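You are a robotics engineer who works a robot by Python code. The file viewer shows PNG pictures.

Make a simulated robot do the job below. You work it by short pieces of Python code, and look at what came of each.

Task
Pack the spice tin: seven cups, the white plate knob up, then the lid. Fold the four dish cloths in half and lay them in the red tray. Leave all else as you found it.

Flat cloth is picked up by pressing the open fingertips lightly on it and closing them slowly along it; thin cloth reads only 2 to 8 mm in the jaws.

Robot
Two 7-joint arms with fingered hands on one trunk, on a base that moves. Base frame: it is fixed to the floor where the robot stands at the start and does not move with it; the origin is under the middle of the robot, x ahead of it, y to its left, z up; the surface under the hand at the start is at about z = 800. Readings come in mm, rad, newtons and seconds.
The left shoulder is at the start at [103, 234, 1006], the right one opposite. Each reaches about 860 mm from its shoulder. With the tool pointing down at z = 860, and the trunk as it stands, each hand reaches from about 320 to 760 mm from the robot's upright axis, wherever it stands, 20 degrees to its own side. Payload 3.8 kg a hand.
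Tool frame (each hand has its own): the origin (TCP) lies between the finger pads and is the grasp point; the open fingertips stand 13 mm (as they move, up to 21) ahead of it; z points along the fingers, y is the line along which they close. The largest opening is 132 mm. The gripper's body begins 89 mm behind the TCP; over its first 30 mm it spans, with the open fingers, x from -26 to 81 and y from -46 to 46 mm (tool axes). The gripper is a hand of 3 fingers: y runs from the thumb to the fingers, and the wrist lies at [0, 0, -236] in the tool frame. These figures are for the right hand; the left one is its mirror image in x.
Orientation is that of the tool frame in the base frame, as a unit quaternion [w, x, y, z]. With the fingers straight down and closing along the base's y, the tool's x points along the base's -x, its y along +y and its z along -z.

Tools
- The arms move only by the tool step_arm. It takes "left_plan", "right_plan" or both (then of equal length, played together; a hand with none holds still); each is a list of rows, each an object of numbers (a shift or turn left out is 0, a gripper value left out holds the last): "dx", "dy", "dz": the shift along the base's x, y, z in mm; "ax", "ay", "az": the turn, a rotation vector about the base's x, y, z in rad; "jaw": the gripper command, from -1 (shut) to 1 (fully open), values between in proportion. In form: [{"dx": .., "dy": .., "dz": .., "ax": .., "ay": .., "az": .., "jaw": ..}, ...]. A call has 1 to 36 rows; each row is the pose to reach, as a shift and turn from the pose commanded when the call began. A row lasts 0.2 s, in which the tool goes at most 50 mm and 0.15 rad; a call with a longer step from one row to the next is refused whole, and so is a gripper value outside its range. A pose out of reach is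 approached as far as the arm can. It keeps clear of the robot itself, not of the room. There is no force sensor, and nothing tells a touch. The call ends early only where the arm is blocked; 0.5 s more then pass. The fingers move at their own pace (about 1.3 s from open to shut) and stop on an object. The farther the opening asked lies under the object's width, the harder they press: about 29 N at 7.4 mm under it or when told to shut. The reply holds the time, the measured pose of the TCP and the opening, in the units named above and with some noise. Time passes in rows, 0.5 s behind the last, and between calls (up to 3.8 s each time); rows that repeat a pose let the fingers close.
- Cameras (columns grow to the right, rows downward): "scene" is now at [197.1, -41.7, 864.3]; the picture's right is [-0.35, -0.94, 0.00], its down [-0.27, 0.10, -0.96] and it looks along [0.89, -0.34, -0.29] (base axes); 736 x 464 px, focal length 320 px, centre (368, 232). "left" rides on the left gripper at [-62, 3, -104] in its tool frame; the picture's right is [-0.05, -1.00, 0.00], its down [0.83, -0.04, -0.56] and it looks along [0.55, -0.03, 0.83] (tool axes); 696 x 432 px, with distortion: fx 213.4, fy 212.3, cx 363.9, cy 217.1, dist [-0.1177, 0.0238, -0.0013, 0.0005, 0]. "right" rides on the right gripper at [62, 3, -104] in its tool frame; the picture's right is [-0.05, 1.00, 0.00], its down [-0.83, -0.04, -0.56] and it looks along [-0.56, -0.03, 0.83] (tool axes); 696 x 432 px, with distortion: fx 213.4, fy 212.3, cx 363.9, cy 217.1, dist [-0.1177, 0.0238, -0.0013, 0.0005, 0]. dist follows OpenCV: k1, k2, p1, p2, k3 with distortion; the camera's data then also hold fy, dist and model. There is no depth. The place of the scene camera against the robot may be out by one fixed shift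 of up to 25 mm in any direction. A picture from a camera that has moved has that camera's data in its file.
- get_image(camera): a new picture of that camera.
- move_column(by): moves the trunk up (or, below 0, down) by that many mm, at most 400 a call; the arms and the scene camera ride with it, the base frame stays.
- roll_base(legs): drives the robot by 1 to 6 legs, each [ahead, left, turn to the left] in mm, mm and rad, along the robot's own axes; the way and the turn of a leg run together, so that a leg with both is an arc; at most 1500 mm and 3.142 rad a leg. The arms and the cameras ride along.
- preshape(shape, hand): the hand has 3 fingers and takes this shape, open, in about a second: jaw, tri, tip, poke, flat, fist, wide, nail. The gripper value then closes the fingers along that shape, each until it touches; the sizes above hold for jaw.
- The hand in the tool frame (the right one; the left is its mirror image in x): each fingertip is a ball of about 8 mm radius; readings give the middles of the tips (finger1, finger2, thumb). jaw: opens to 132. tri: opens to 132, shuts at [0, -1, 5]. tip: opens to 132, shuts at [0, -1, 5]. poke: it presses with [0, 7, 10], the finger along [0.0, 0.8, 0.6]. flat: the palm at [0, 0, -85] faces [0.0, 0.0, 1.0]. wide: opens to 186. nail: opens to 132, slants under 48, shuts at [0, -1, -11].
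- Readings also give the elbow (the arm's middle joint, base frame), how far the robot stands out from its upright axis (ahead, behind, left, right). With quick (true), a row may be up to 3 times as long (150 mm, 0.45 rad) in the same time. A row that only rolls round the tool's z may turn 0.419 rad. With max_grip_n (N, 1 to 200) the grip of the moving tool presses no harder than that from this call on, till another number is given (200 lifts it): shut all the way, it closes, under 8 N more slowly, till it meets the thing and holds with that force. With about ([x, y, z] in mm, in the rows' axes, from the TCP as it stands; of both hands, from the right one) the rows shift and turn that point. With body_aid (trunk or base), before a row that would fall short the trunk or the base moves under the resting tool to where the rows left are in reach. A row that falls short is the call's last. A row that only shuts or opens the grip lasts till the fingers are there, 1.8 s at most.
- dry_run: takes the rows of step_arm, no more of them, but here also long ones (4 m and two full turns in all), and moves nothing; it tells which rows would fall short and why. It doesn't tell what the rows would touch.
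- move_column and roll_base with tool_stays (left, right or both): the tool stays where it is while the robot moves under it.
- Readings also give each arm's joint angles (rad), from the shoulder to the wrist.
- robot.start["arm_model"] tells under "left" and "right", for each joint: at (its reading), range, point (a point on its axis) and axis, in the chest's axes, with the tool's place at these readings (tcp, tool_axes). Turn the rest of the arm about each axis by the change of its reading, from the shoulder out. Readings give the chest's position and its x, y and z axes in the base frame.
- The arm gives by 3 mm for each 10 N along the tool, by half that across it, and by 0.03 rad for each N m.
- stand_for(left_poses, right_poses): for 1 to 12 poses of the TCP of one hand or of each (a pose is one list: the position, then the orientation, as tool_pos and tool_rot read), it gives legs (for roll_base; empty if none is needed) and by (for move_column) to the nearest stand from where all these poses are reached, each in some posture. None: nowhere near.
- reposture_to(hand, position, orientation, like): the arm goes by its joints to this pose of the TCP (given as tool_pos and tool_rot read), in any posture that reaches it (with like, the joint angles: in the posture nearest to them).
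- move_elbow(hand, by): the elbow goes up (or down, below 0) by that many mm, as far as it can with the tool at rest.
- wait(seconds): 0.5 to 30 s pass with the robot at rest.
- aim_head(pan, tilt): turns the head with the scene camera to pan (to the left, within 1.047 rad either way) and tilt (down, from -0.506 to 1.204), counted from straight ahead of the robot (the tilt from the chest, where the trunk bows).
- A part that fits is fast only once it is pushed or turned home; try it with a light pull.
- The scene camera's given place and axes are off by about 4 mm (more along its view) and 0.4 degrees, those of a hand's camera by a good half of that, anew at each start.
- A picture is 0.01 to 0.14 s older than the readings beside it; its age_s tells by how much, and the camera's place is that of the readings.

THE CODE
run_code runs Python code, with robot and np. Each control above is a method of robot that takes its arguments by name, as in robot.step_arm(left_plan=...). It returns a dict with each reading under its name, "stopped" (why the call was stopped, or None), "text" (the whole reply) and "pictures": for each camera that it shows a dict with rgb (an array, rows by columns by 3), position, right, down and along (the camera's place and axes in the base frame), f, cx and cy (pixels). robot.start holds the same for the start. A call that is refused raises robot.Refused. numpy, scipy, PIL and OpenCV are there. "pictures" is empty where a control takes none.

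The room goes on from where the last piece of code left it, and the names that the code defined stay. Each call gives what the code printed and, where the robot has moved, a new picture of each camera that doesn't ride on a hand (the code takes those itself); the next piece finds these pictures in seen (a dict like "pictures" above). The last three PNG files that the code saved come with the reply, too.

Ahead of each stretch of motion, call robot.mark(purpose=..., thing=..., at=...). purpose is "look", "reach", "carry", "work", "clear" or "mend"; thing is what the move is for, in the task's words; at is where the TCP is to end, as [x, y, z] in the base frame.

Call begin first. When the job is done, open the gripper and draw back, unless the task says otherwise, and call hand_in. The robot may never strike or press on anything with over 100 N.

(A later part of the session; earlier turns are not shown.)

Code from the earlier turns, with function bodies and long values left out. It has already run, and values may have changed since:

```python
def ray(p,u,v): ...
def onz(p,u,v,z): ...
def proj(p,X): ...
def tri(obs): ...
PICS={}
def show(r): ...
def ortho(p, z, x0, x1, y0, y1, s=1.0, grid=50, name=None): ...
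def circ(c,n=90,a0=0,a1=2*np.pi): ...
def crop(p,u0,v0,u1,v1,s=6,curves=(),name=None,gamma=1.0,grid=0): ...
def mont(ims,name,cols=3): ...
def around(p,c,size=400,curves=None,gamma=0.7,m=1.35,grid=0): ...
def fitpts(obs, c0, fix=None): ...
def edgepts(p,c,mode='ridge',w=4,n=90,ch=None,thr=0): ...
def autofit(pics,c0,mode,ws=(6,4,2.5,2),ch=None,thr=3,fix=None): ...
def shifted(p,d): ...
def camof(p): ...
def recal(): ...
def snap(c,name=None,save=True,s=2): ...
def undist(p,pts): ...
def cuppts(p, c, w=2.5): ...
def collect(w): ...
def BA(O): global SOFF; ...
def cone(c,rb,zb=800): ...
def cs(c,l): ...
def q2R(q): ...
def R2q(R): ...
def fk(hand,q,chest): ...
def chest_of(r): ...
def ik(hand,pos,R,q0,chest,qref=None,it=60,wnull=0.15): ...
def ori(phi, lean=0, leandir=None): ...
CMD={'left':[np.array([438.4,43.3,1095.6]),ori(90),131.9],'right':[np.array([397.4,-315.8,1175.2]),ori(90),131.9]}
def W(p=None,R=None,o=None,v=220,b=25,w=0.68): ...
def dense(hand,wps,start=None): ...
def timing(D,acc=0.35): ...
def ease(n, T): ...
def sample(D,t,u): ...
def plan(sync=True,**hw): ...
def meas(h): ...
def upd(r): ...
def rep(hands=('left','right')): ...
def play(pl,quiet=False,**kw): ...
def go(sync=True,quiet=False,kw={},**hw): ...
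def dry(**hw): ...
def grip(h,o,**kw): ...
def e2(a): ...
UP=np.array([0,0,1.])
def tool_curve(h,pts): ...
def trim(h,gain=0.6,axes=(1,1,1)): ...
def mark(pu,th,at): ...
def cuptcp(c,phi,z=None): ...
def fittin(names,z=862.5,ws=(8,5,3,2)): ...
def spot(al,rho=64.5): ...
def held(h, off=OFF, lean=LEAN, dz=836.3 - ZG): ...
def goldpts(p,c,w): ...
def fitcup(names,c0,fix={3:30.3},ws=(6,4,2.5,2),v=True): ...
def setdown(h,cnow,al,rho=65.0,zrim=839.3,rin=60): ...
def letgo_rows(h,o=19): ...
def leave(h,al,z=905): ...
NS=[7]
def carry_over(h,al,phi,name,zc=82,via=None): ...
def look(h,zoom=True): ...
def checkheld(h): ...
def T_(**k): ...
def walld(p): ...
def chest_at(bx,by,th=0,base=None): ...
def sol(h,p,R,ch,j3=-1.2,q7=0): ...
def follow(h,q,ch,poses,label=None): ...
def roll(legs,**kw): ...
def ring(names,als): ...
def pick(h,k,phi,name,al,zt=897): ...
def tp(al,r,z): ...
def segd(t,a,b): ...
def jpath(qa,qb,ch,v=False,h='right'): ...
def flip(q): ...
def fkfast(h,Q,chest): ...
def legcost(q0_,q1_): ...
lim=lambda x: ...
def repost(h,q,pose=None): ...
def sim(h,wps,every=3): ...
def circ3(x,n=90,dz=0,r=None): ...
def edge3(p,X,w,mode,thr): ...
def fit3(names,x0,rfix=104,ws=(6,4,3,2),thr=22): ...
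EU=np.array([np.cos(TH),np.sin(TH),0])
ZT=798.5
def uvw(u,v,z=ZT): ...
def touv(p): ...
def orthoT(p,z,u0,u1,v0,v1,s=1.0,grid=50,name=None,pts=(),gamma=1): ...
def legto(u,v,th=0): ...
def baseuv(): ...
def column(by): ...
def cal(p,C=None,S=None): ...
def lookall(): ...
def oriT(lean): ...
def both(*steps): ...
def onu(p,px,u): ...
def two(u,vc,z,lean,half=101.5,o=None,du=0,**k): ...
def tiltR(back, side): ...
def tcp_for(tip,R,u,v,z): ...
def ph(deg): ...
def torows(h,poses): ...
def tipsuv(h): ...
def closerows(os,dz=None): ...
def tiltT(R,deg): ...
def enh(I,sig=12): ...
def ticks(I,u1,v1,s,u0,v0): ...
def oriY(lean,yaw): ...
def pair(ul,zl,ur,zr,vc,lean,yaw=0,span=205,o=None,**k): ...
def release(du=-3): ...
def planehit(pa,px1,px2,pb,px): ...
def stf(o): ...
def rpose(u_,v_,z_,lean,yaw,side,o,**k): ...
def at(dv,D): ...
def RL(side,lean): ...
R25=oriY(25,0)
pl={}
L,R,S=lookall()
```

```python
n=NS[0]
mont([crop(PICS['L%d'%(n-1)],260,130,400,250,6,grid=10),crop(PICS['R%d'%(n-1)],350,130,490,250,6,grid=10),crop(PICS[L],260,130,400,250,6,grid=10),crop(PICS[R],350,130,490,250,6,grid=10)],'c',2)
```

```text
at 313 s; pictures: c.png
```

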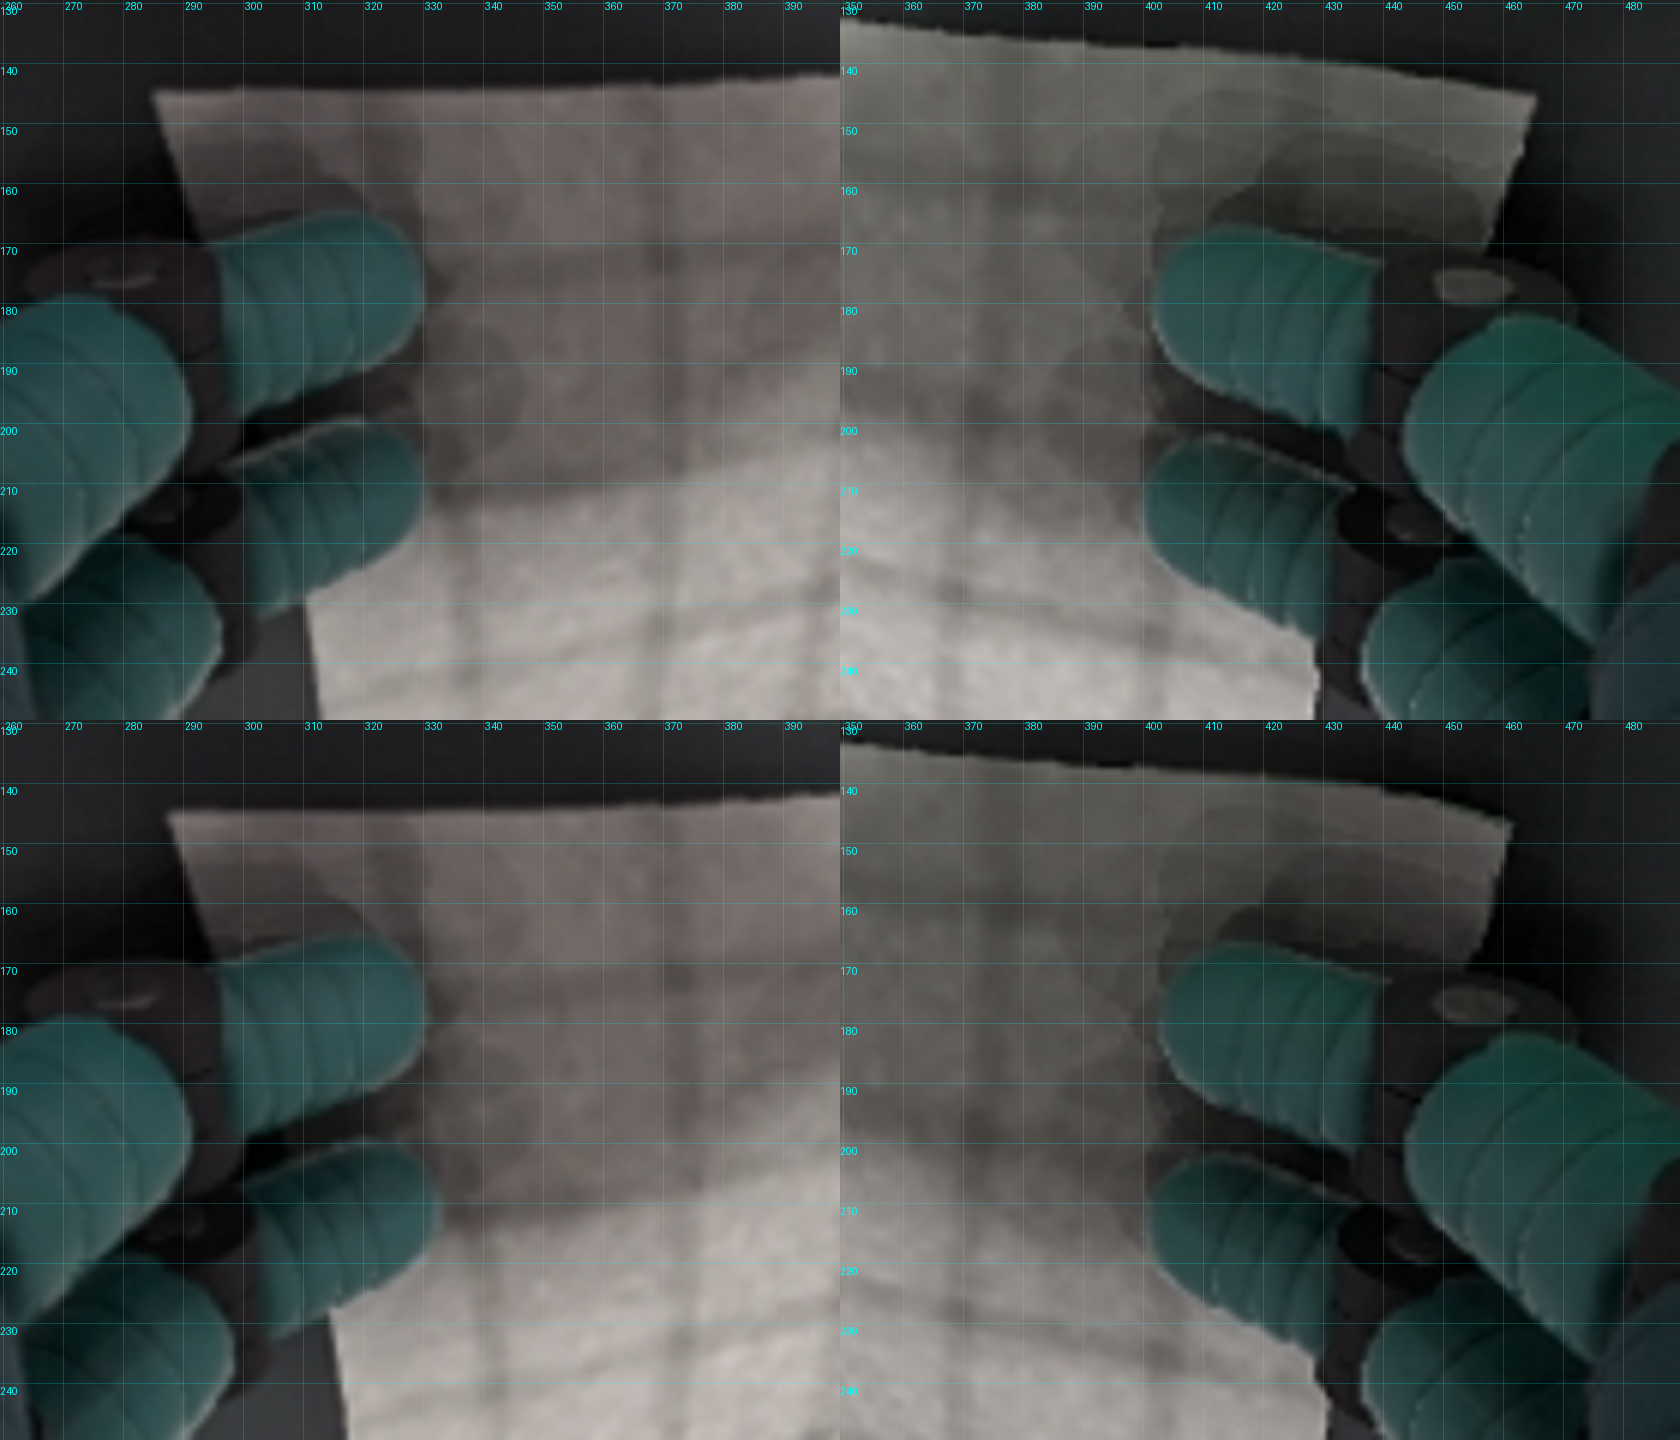

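```python
pl_,pr_=CMD['left'][0],CMD['right'][0]
wl=[W(pl_-EU*170,R25,v=130,b=0.5),W(pl_-EU*170+UP*14,R25,v=70,b=5),W(uvw(525,1058,850),oriY(0,0),v=170)]
wr=[W(pr_-EU*170,R25,v=130,b=0.5),W(pr_-EU*170+UP*14,R25,v=70,b=5),W(uvw(530,851,850),oriY(0,0),v=170)]
p1=plan(True,left=wl[:1],right=wr[:1])
save={h:list(CMD[h]) for h in CMD}
for h in CMD: CMD[h]=list(p1[h][-1])
p2=plan(True,left=wl[1:],right=wr[1:])
for h in CMD: CMD[h]=save[h]
pl={h:p1[h]+p2[h] for h in CMD}
for a in pl['left']: print(touv(a[0]).round(1),a[0][2].round(1),(a[0]+a[1].apply([0,30,5]))[2].round(1)-8)
d=robot.dry_run(**{h+'_plan':torows(h,v) for h,v in pl.items()}); print(d['text'])
```

```text
[ 582.6 1054. ] 822.6 797.4
[ 558.7 1054. ] 822.6 797.4
[ 534.7 1054. ] 822.6 797.4
[ 510.8 1054. ] 822.6 797.4
[ 486.9 1054. ] 822.6 797.4
[ 462.9 1054. ] 822.6 797.4
[ 439. 1054.] 822.6 797.4
[ 427. 1054.] 822.6 797.4
[ 427. 1054.] 829.4 804.2
[ 438.  1054.4] 838.1 814.1
[ 462.8 1055.5] 841.5 820.5
[ 487.7 1056.5] 844.9 827.0
[ 512.6 1057.5] 848.3 833.6
[ 525. 1058.] 850.0 837.0
every row is in reach
left fingertips at the last pose, as now bent (base frame): [[654.0, 982.0, 846.0], [652.0, 958.0, 846.0], [711.0, 961.0, 846.0]]
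right fingertips at the last pose, as now bent (base frame): [[624.0, 752.0, 845.0], [628.0, 776.0, 845.0], [685.0, 755.0, 846.0]]
at 313 s; pictures: scene
```

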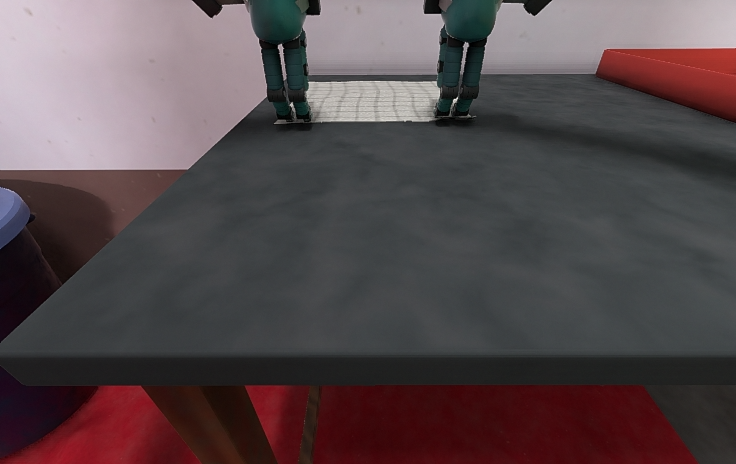

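```python
pl={h:p1[h]+[(p1[h][-1][0]+UP*8,R25,44),(p1[h][-1][0]+UP*20+EU*6,oriY(22,0),44)] for h in CMD}
play(pl)
L,R,S=lookall()
mont([orthoT(PICS[k],ZT+2,360,700,790,1130,2.6,20) for k in(L,R)],'o',2)
```

```text
left pos [588.9 976.3 842.9] err [-0.2  1.   0.3] rerr [ 0.006  0.013 -0.004] open 45.4 elbow [494.0, 1286.9, 1069.6] q [1.616, 0.939, -1.192, 2.075, -2.079, 1.538, 1.48] tips [[-12.7, 32.5, 5.3], [12.1, 32.4, 6.6], [-0.2, -31.0, 3.8]]
right pos [572.6 779.7 842.3] err [ 0.6  0.  -0.7] rerr [ 0.003 -0.    -0.002] open 45.5 elbow [367.7, 519.4, 1029.1] q [1.485, 0.869, -1.019, 2.03, 0.979, -1.642, -1.754] tips [[12.9, 32.6, 6.3], [-12.8, 32.6, 5.8], [0.1, -31.1, 3.3]]
t 315.1 stopped None out [562.0, 280.0, 452.0, 452.0] chest [111.4, 948.7, 1107.6] base [81.4, 953.3, -0.155]
at 315 s; pictures: scene, o.png
```

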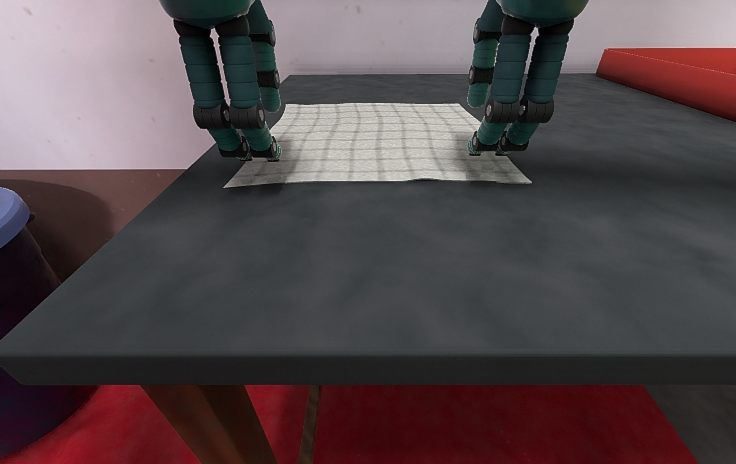

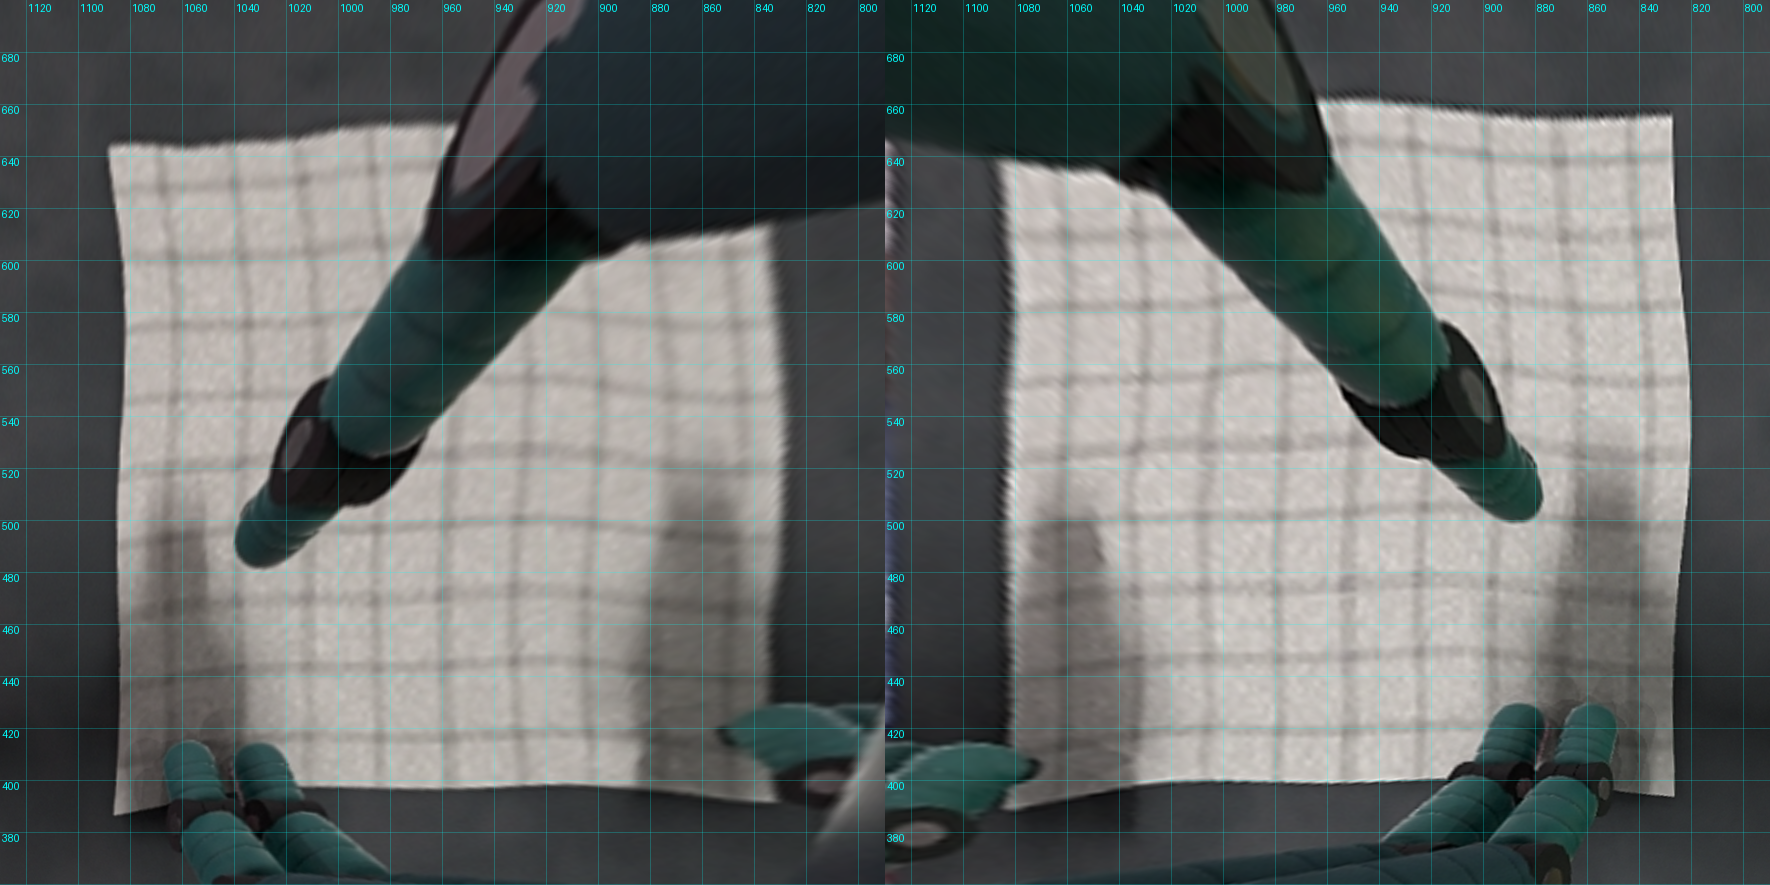

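```python
mark('reach','white dish cloth',uvw(522,954,811))
Rv=oriY(0,0.7); Rl=tiltT(Rv,0.45); Rr=tiltT(Rv,0.75)
wl=[W(uvw(508,1057,838),Rl,v=170,b=10),W(uvw(520.5,1057,823),Rl,v=90,b=3),W(uvw(520.5,1057,810.4),Rl,v=35)]
wr=[W(uvw(511,851,838),Rr,v=170,b=10),W(uvw(523,851,823),Rr,v=90,b=3),W(uvw(523,851,810.1),Rr,v=35)]
go(left=wl,right=wr)
print(tipsuv('left'),tipsuv('right'))
L,R,S=lookall(); print(PICS[L]['right'][2],PICS[R]['right'][2]); Lb,Rb=L,R
mont([orthoT(PICS[k],ZT+2,360,700,790,1130,2.6,20) for k in(L,R)],'o',2)
```

```text
left pos [676.1 964.4 814.4] err [ 0.  -0.5  4. ] rerr [-0.     0.009 -0.002] open 44.8 elbow [512.1, 1210.0, 1063.2] q [1.689, 0.702, -1.168, 1.267, -1.714, 1.559, 0.92] tips [[-12.2, 30.9, 5.1], [12.2, 31.2, 4.3], [-0.2, -31.0, 3.8]]
right pos [647.9 760.  814.1] err [ 0.9 -1.   4. ] rerr [ 0.006 -0.004  0.001] open 44.7 elbow [411.3, 581.9, 1037.2] q [1.606, 0.668, -1.005, 1.258, 1.304, -1.648, -2.276] tips [[12.1, 31.0, 5.5], [-11.7, 29.7, 4.0], [0.1, -31.1, 3.3]]
t 317.0 stopped None out [660.0, 280.0, 388.0, 392.0] chest [109.4, 948.8, 1105.8] base [81.4, 953.3, -0.155]
[[ 489.4913 1068.344   809.8088]
 [ 489.4655 1043.9433  810.6433]
 [ 551.5291 1057.0063  810.0757]] [[493.1138 837.6894 808.8449]
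 [494.109  861.495  810.4826]
 [555.0663 850.5142 810.4772]]
-0.015322353480249162 0.009111363661243366
at 317 s; pictures: scene, o.png
```

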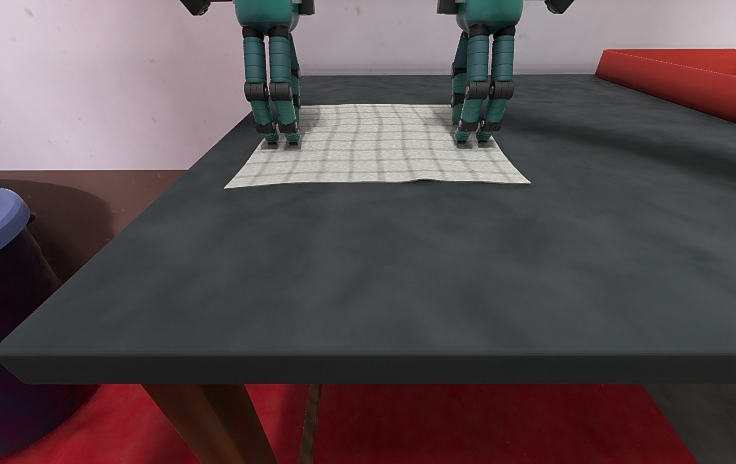

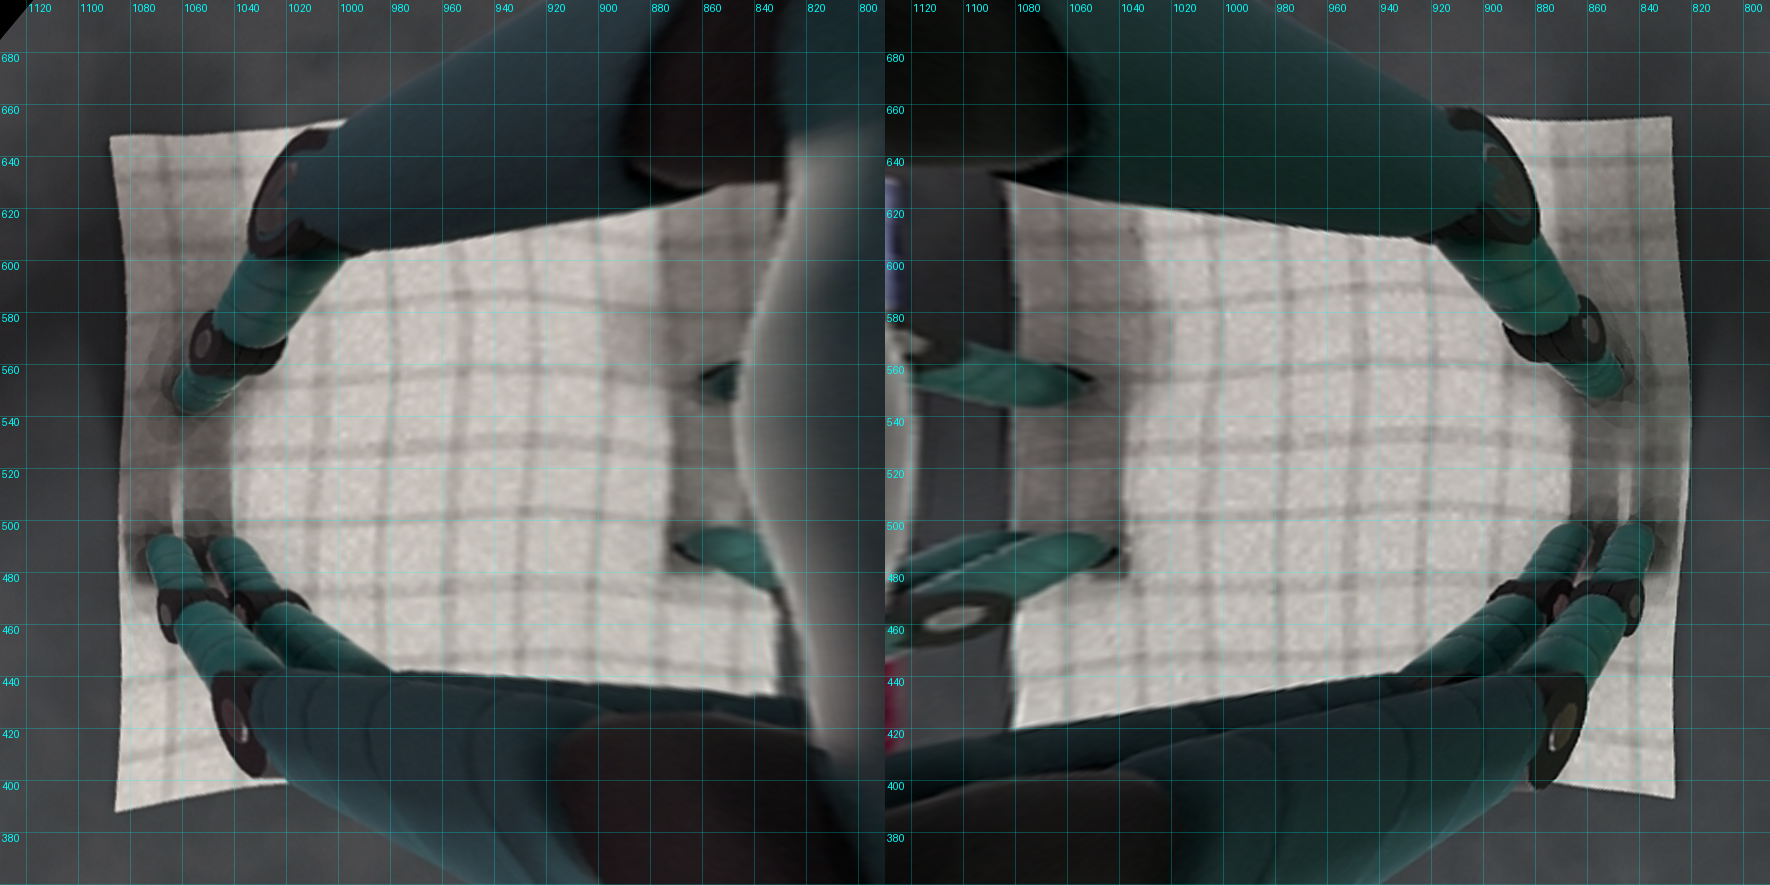

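```python
mark('work','white dish cloth: pinch its midline',uvw(522,954,811))
pl={}
for h,dg in(('left',-0.08),('right',0.12)):
    p,Rr_,o=CMD[h]; R2=tiltT(Rr_,dg)
    pl[h]=[(p,R2,o_) for o_ in(39,34,29)]
play(pl)
print(tipsuv('left'),tipsuv('right'))
L,R,S=lookall(); print(PICS[L]['right'][2],PICS[R]['right'][2])
mont([orthoT(PICS[k],ZT+2,360,700,790,1130,2.6,20) for k in(L,R)],'o',2)
```

```text
left pos [676.6 964.7 814.5] err [ 0.5 -0.2  4.1] rerr [ 0.002  0.012 -0.002] open 30.6 elbow [512.1, 1210.0, 1063.2] q [1.693, 0.7, -1.168, 1.26, -1.714, 1.562, 0.916] tips [[-12.2, 24.0, 6.2], [12.5, 24.8, 6.2], [-0.3, -24.1, 3.2]]
right pos [646.3 761.4 812.7] err [-0.7  0.4  2.6] rerr [ 0.006 -0.003  0.001] open 10.6 elbow [409.6, 583.1, 1037.9] q [1.604, 0.668, -1.007, 1.262, 1.304, -1.646, -2.272] tips [[11.5, 9.3, 2.9], [-12.6, 8.8, 3.2], [0.2, -6.9, 0.9]]
t 318.6 stopped None out [654.0, 280.0, 388.0, 392.0] chest [109.7, 948.8, 1105.6] base [81.4, 953.3, -0.155]
[[ 496.8109 1068.7967  808.7446]
 [ 496.2746 1044.0896  808.7569]
 [ 545.0822 1057.411   810.8564]] [[513.0265 839.7046 809.8521]
 [513.1982 863.8105 809.694 ]
 [529.0981 851.2106 811.7079]]
-0.016951546064663488 0.010970433906908774
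at 319 s; pictures: scene, o.png
```

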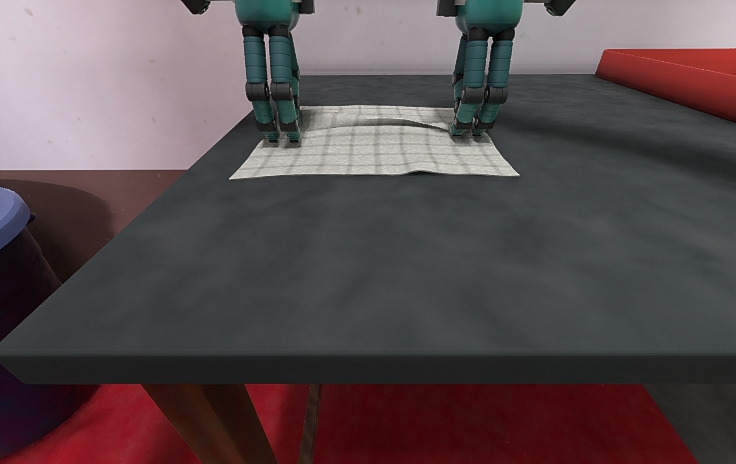

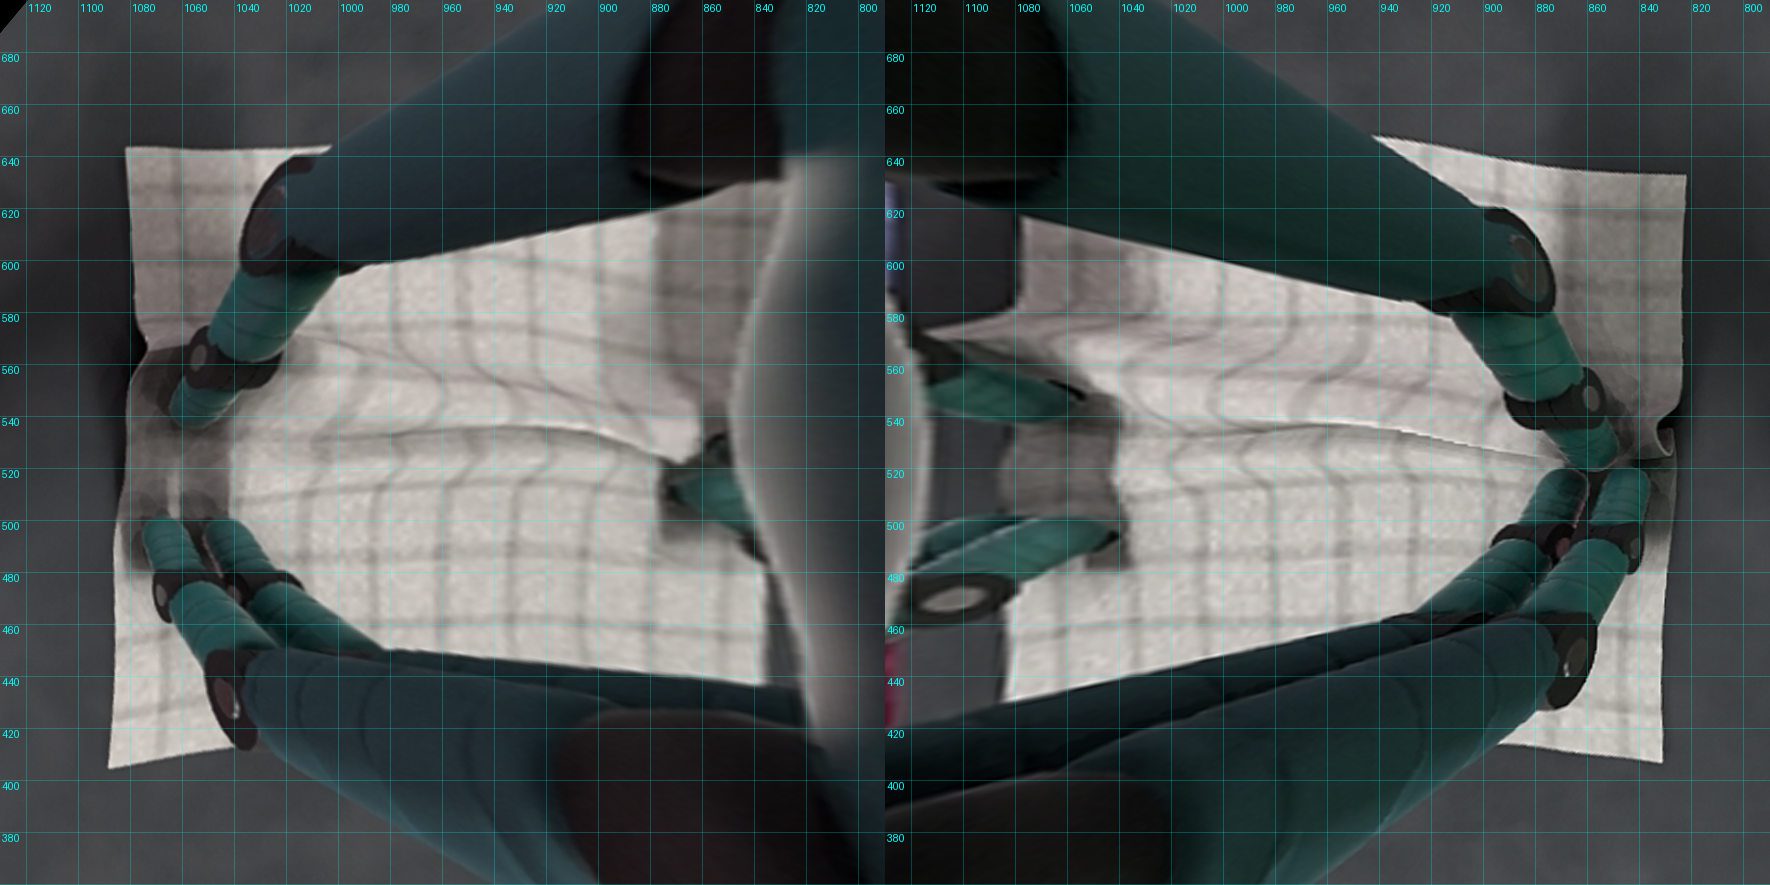

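```python
mark('mend','white dish cloth: seat the left hand on the midline',uvw(534,1057,811))
p,Rl,o=CMD['left']; p1=p+EU*13.5
play({'left':[(p+UP*10,Rl,30),(p+UP*21+EU*8,Rl,40),(p1+UP*15,Rl,40),(p1+UP*6,Rl,40),(p1,Rl,40)]})
print(tipsuv('left'))
L,R,S=lookall(); print(PICS[L]['right'][2],PICS[R]['right'][2])
ims=[orthoT(PICS[k],ZT+2,380,680,800,1110,2.9,20) for k in(L,R)]
mont(ims,'o',2)
mont([ticks(enh(orthoT(PICS[k],ZT+3,380,680,800,1110,2.9,0)),680,1110,2.9,380,800) for k in(L,R)],'e',2)
```

```text
left pos [689.6 962.8 814.7] err [ 0.2 -0.1  4.3] rerr [ 0.001  0.006 -0.002] open 41.2 elbow [510.3, 1199.9, 1062.8] q [1.707, 0.672, -1.169, 1.183, -1.716, 1.555, 0.871] tips [[-11.5, 27.9, 4.8], [11.8, 27.9, 5.8], [0.5, -29.4, 3.8]]
t 320.1 stopped None out [670.0, 280.0, 378.0, 393.0] chest [109.9, 948.9, 1105.6] base [81.4, 953.3, -0.155]
[[ 506.1073 1068.1686  810.2631]
 [ 506.3431 1044.8703  809.2515]
 [ 563.5402 1056.7805  810.524 ]]
-0.013217969076063521 0.011111295314915205
at 320 s; pictures: scene, o.png, e.png
```

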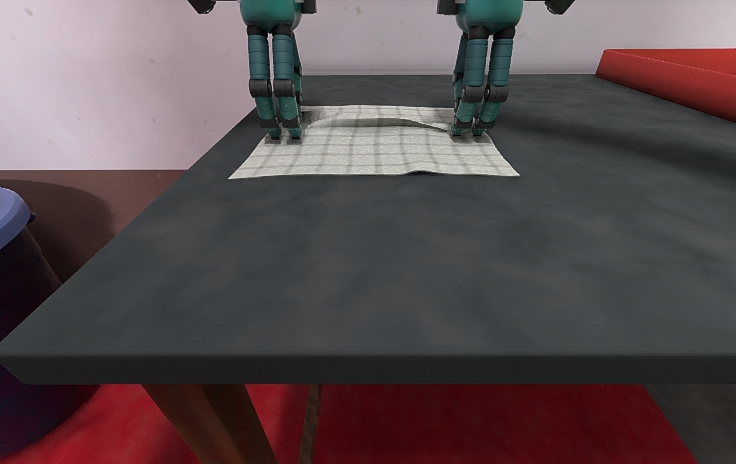

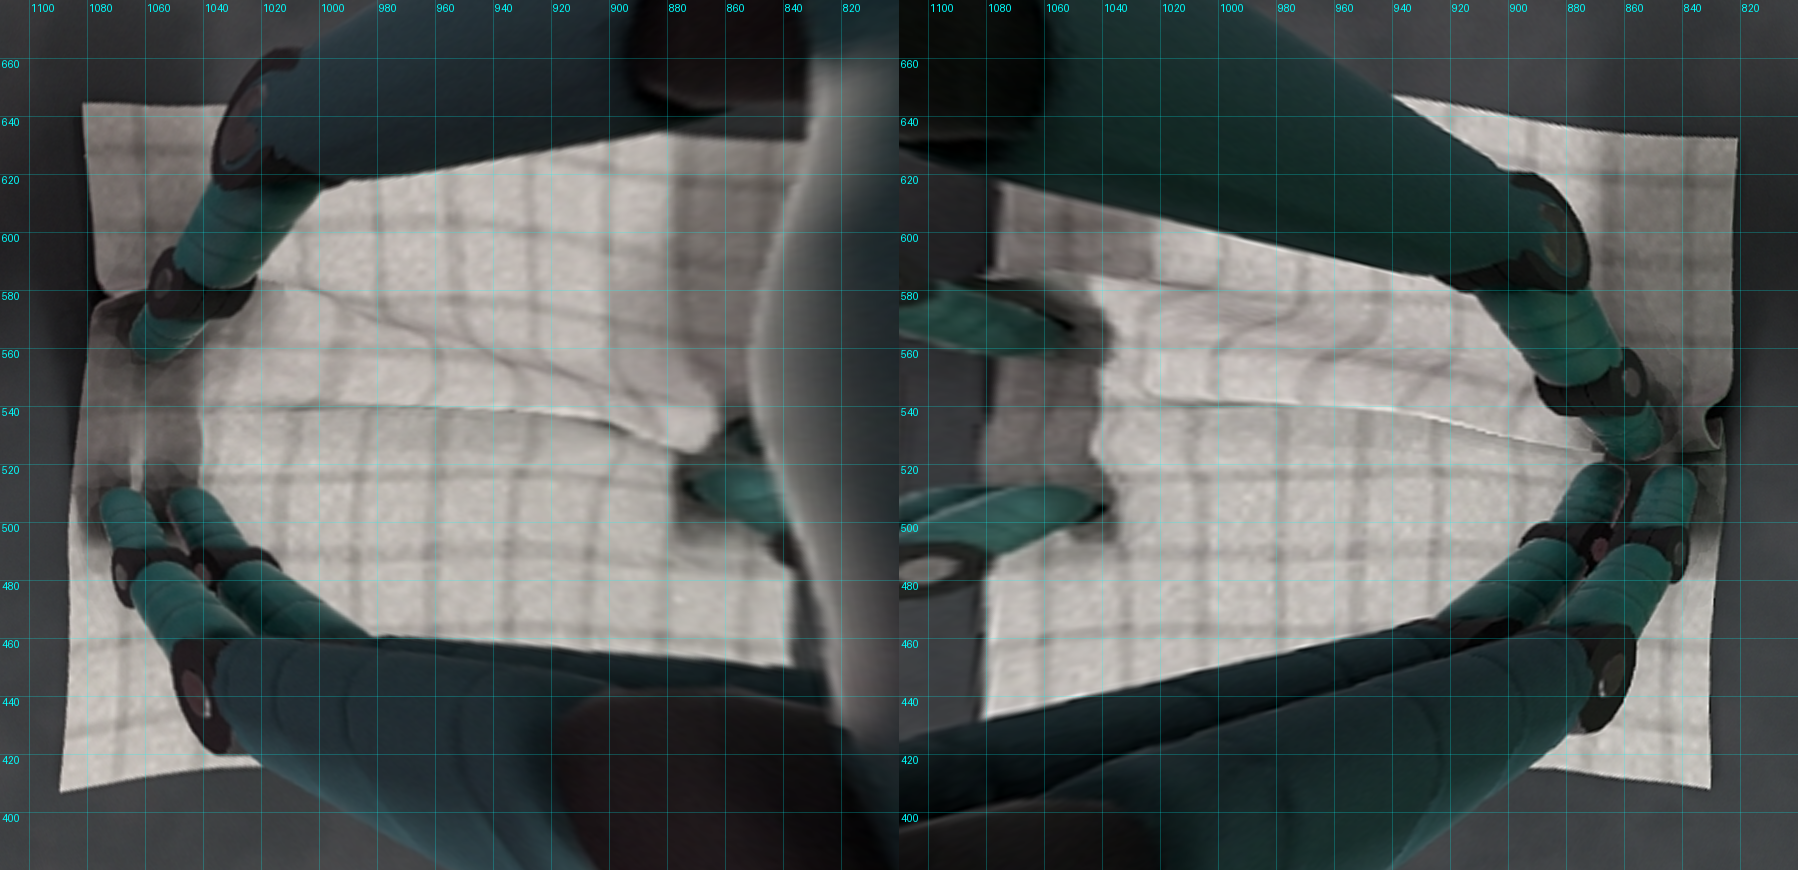

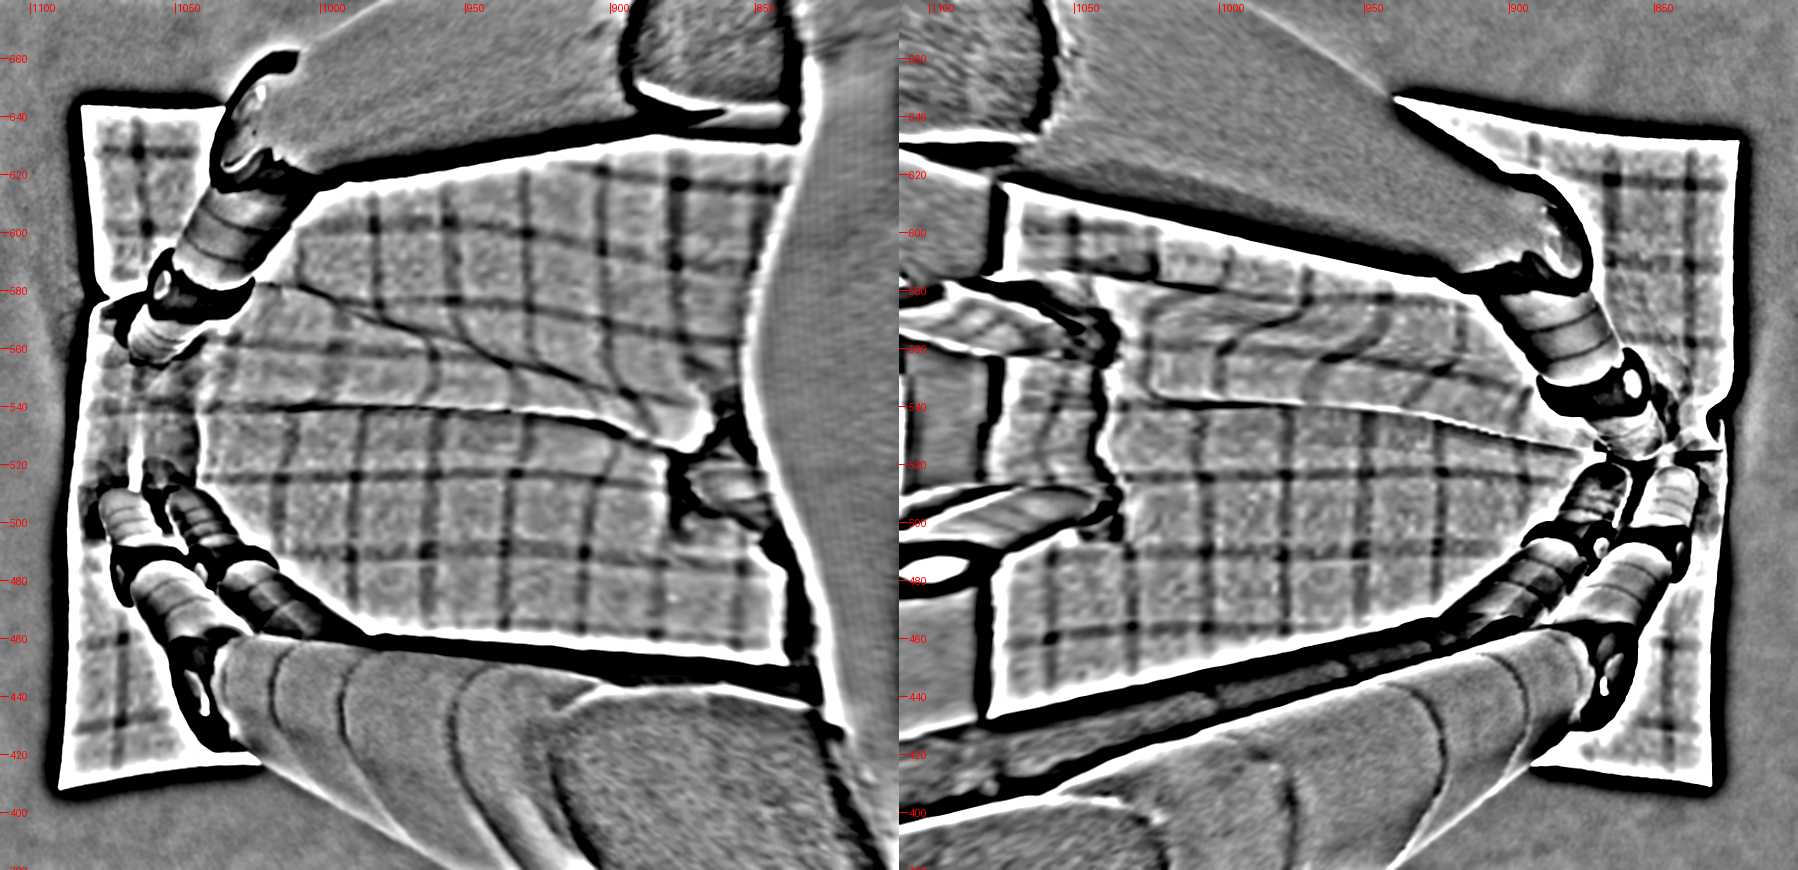

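```python
mark('work','white dish cloth: pinch its midline',uvw(528,954,812))
pl={}
for h,os,dzs in(('left',[33,26,19,12,6,1.5],[0,0,0,0.3,0.8,1.5]),('right',[24,18,13,9,5,1.5],[0,0.3,0.6,0.9,1.3,1.8])):
    p,Rr_,o=CMD[h]; pl[h]=[(p+UP*dz,Rr_,o) for o,dz in zip(os,dzs)]
play(pl,max_grip_n=16)
L,R,S=lookall()
ims=[orthoT(PICS[k],ZT+2,380,680,800,1110,2.9,20) for k in(L,R)]
mont(ims,'o',2)
mont([crop(PICS[k],260,130,500,270,4) for k in(L,R)],'c',2)
```

```text
left pos [687.8 963.  813.6] err [-1.6  0.1  1.7] rerr [ 0.003  0.016 -0.002] open 8.8 elbow [512.9, 1197.7, 1062.7] q [1.705, 0.67, -1.171, 1.18, -1.712, 1.559, 0.869] tips [[-11.3, 9.8, 2.6], [11.7, 7.6, 3.2], [-0.1, -5.1, 0.7]]
right pos [646.  761.3 813.3] err [-1.   0.3  1.4] rerr [ 0.003 -0.003  0.001] open 4.7 elbow [408.8, 580.3, 1038.7] q [1.606, 0.668, -1.005, 1.262, 1.304, -1.649, -2.271] tips [[11.9, 4.9, 3.8], [-12.1, 4.5, 2.5], [0.0, -4.4, 1.0]]
t 323.6 stopped None out [657.0, 280.0, 378.0, 392.0] chest [111.7, 949.6, 1105.9] base [81.5, 953.3, -0.155]
at 324 s; pictures: scene, o.png, c.png
```

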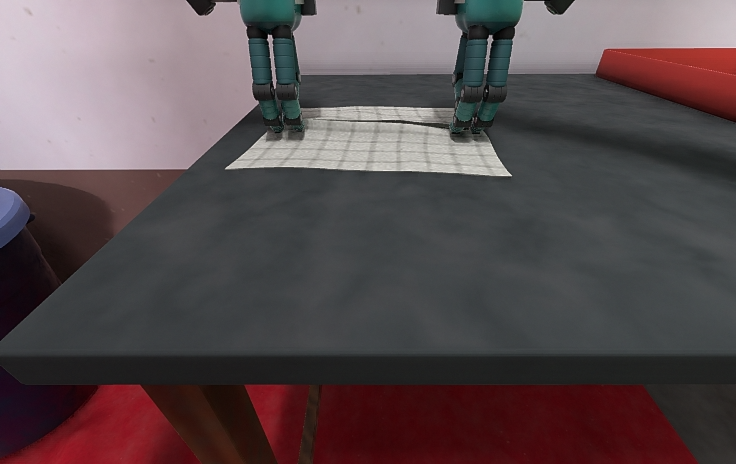

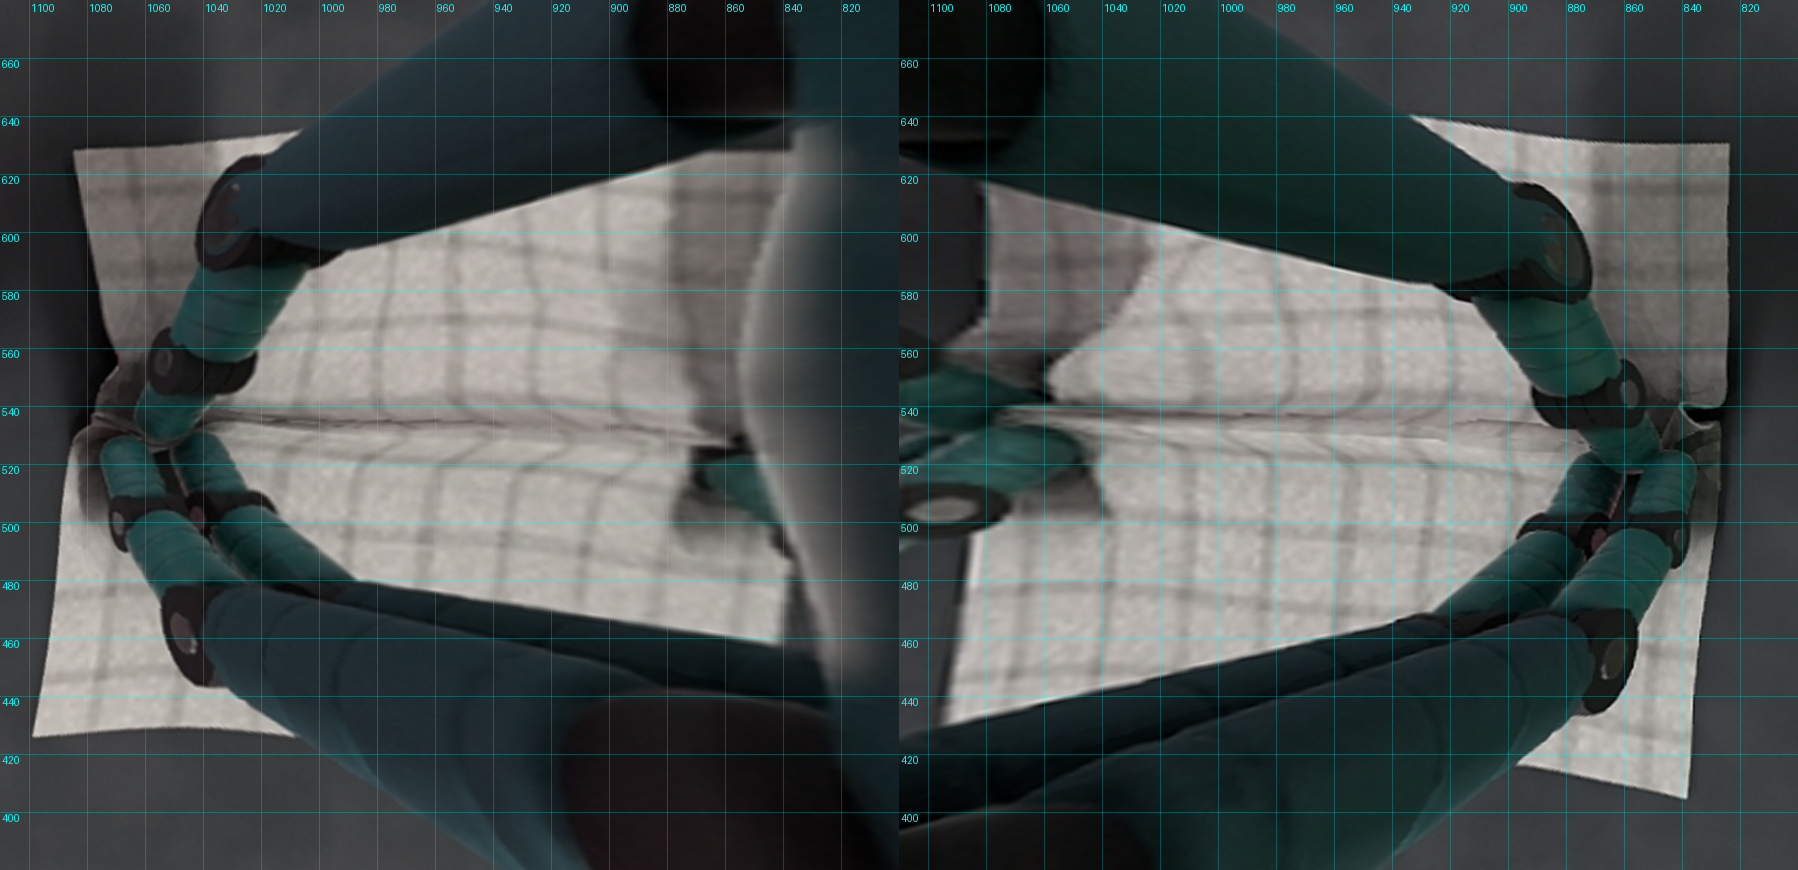

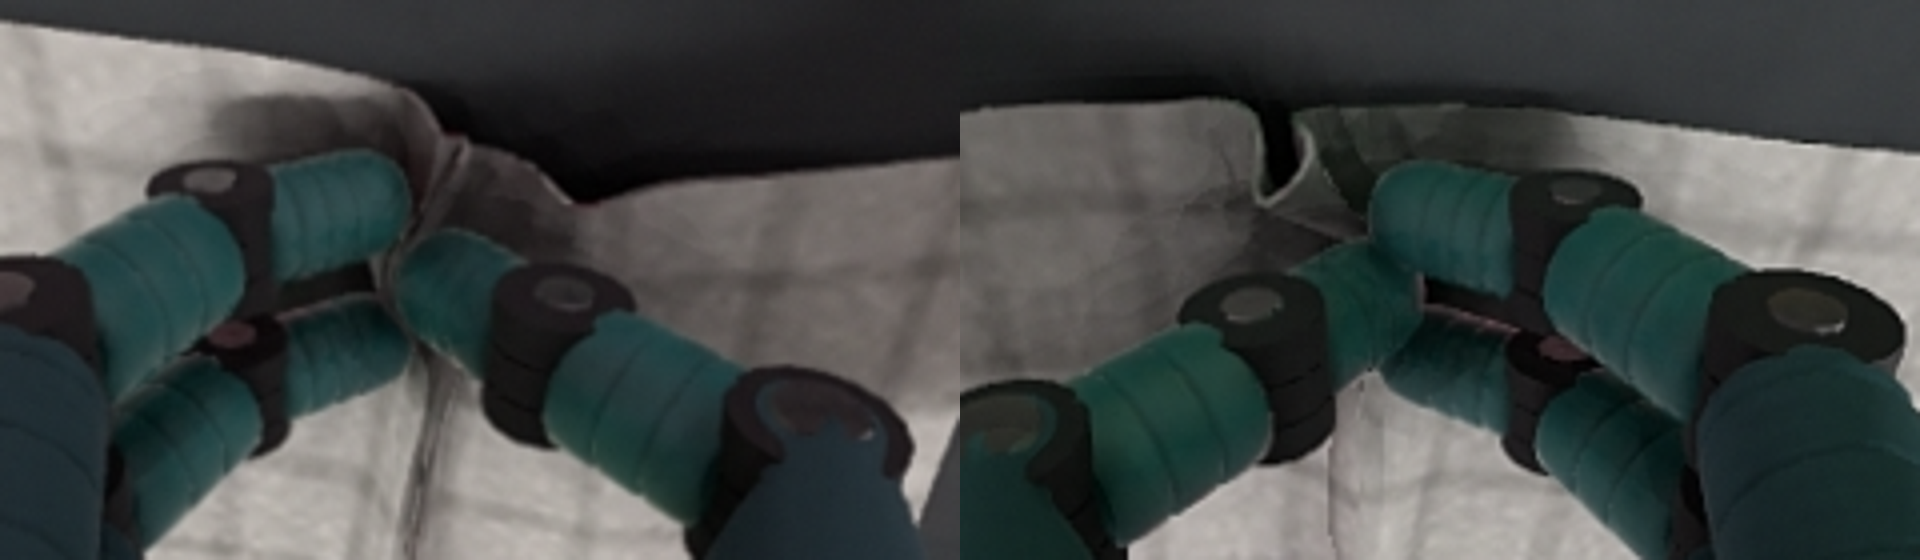

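```python
print(baseuv()); print({h:touv(CMD[h][0]) if isinstance(CMD[h],(list,tuple)) else CMD[h] for h in CMD})
```

```text
[-65.3 954.5  -0.1]
{'left': array([ 534., 1057.]), 'right': array([523., 851.])}
at 324 s; pictures: none, as the robot has not moved
```

```python
mark('carry','white dish cloth',uvw(587,954,1010))
r=go(**both(pair(534,832,523,832,954,0,-3,span=206,v=50,b=5), pair(535,935,526,935,954,5,-2,span=206,v=130,b=25), pair(587,1010,587,1010,954,28,0,span=206,v=170)))
ks=lookall()
print(ks)
print(tipsuv('left'),tipsuv('right'))
from PIL import Image
mont([Image.fromarray(PICS[k]['rgb']) for k in ks],'w_lift',2)
```

```text
left pos [ 740.3  955.2 1009.5] err [-1.5  0.4 -0.5] rerr [0.006 0.014 0.   ] open 6.6 elbow [511.0, 1236.0, 1155.1] q [1.936, 0.857, -1.096, 1.487, -1.902, 1.553, 1.028] tips [[-11.6, 7.7, 3.3], [12.1, 7.6, 2.9], [-0.1, -5.1, 0.7]]
right pos [ 710.5  751.1 1009.3] err [ 0.2 -0.1 -0.7] rerr [ 0.    -0.001 -0.001] open 0.0 elbow [409.7, 559.0, 1121.9] q [1.834, 0.822, -0.934, 1.506, 1.126, -1.639, -2.142] tips [[11.7, 0.6, 1.9], [-12.3, 0.9, 3.0], [0.0, 0.0, 0.4]]
t 326.1 stopped None out [686.0, 280.0, 413.0, 416.0] chest [112.0, 949.4, 1106.3] base [81.4, 953.3, -0.155]
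['L112', 'R112', 'S112']
[[ 580.1075 1068.8341 1003.0915]
 [ 580.0143 1045.1328 1003.4083]
 [ 590.3109 1057.3051 1011.2047]] [[ 587.5827  839.2558 1007.3332]
 [ 587.8572  863.2563 1006.2378]
 [ 587.4168  850.9548 1008.947 ]]
at 327 s; pictures: scene, w_lift.png
```

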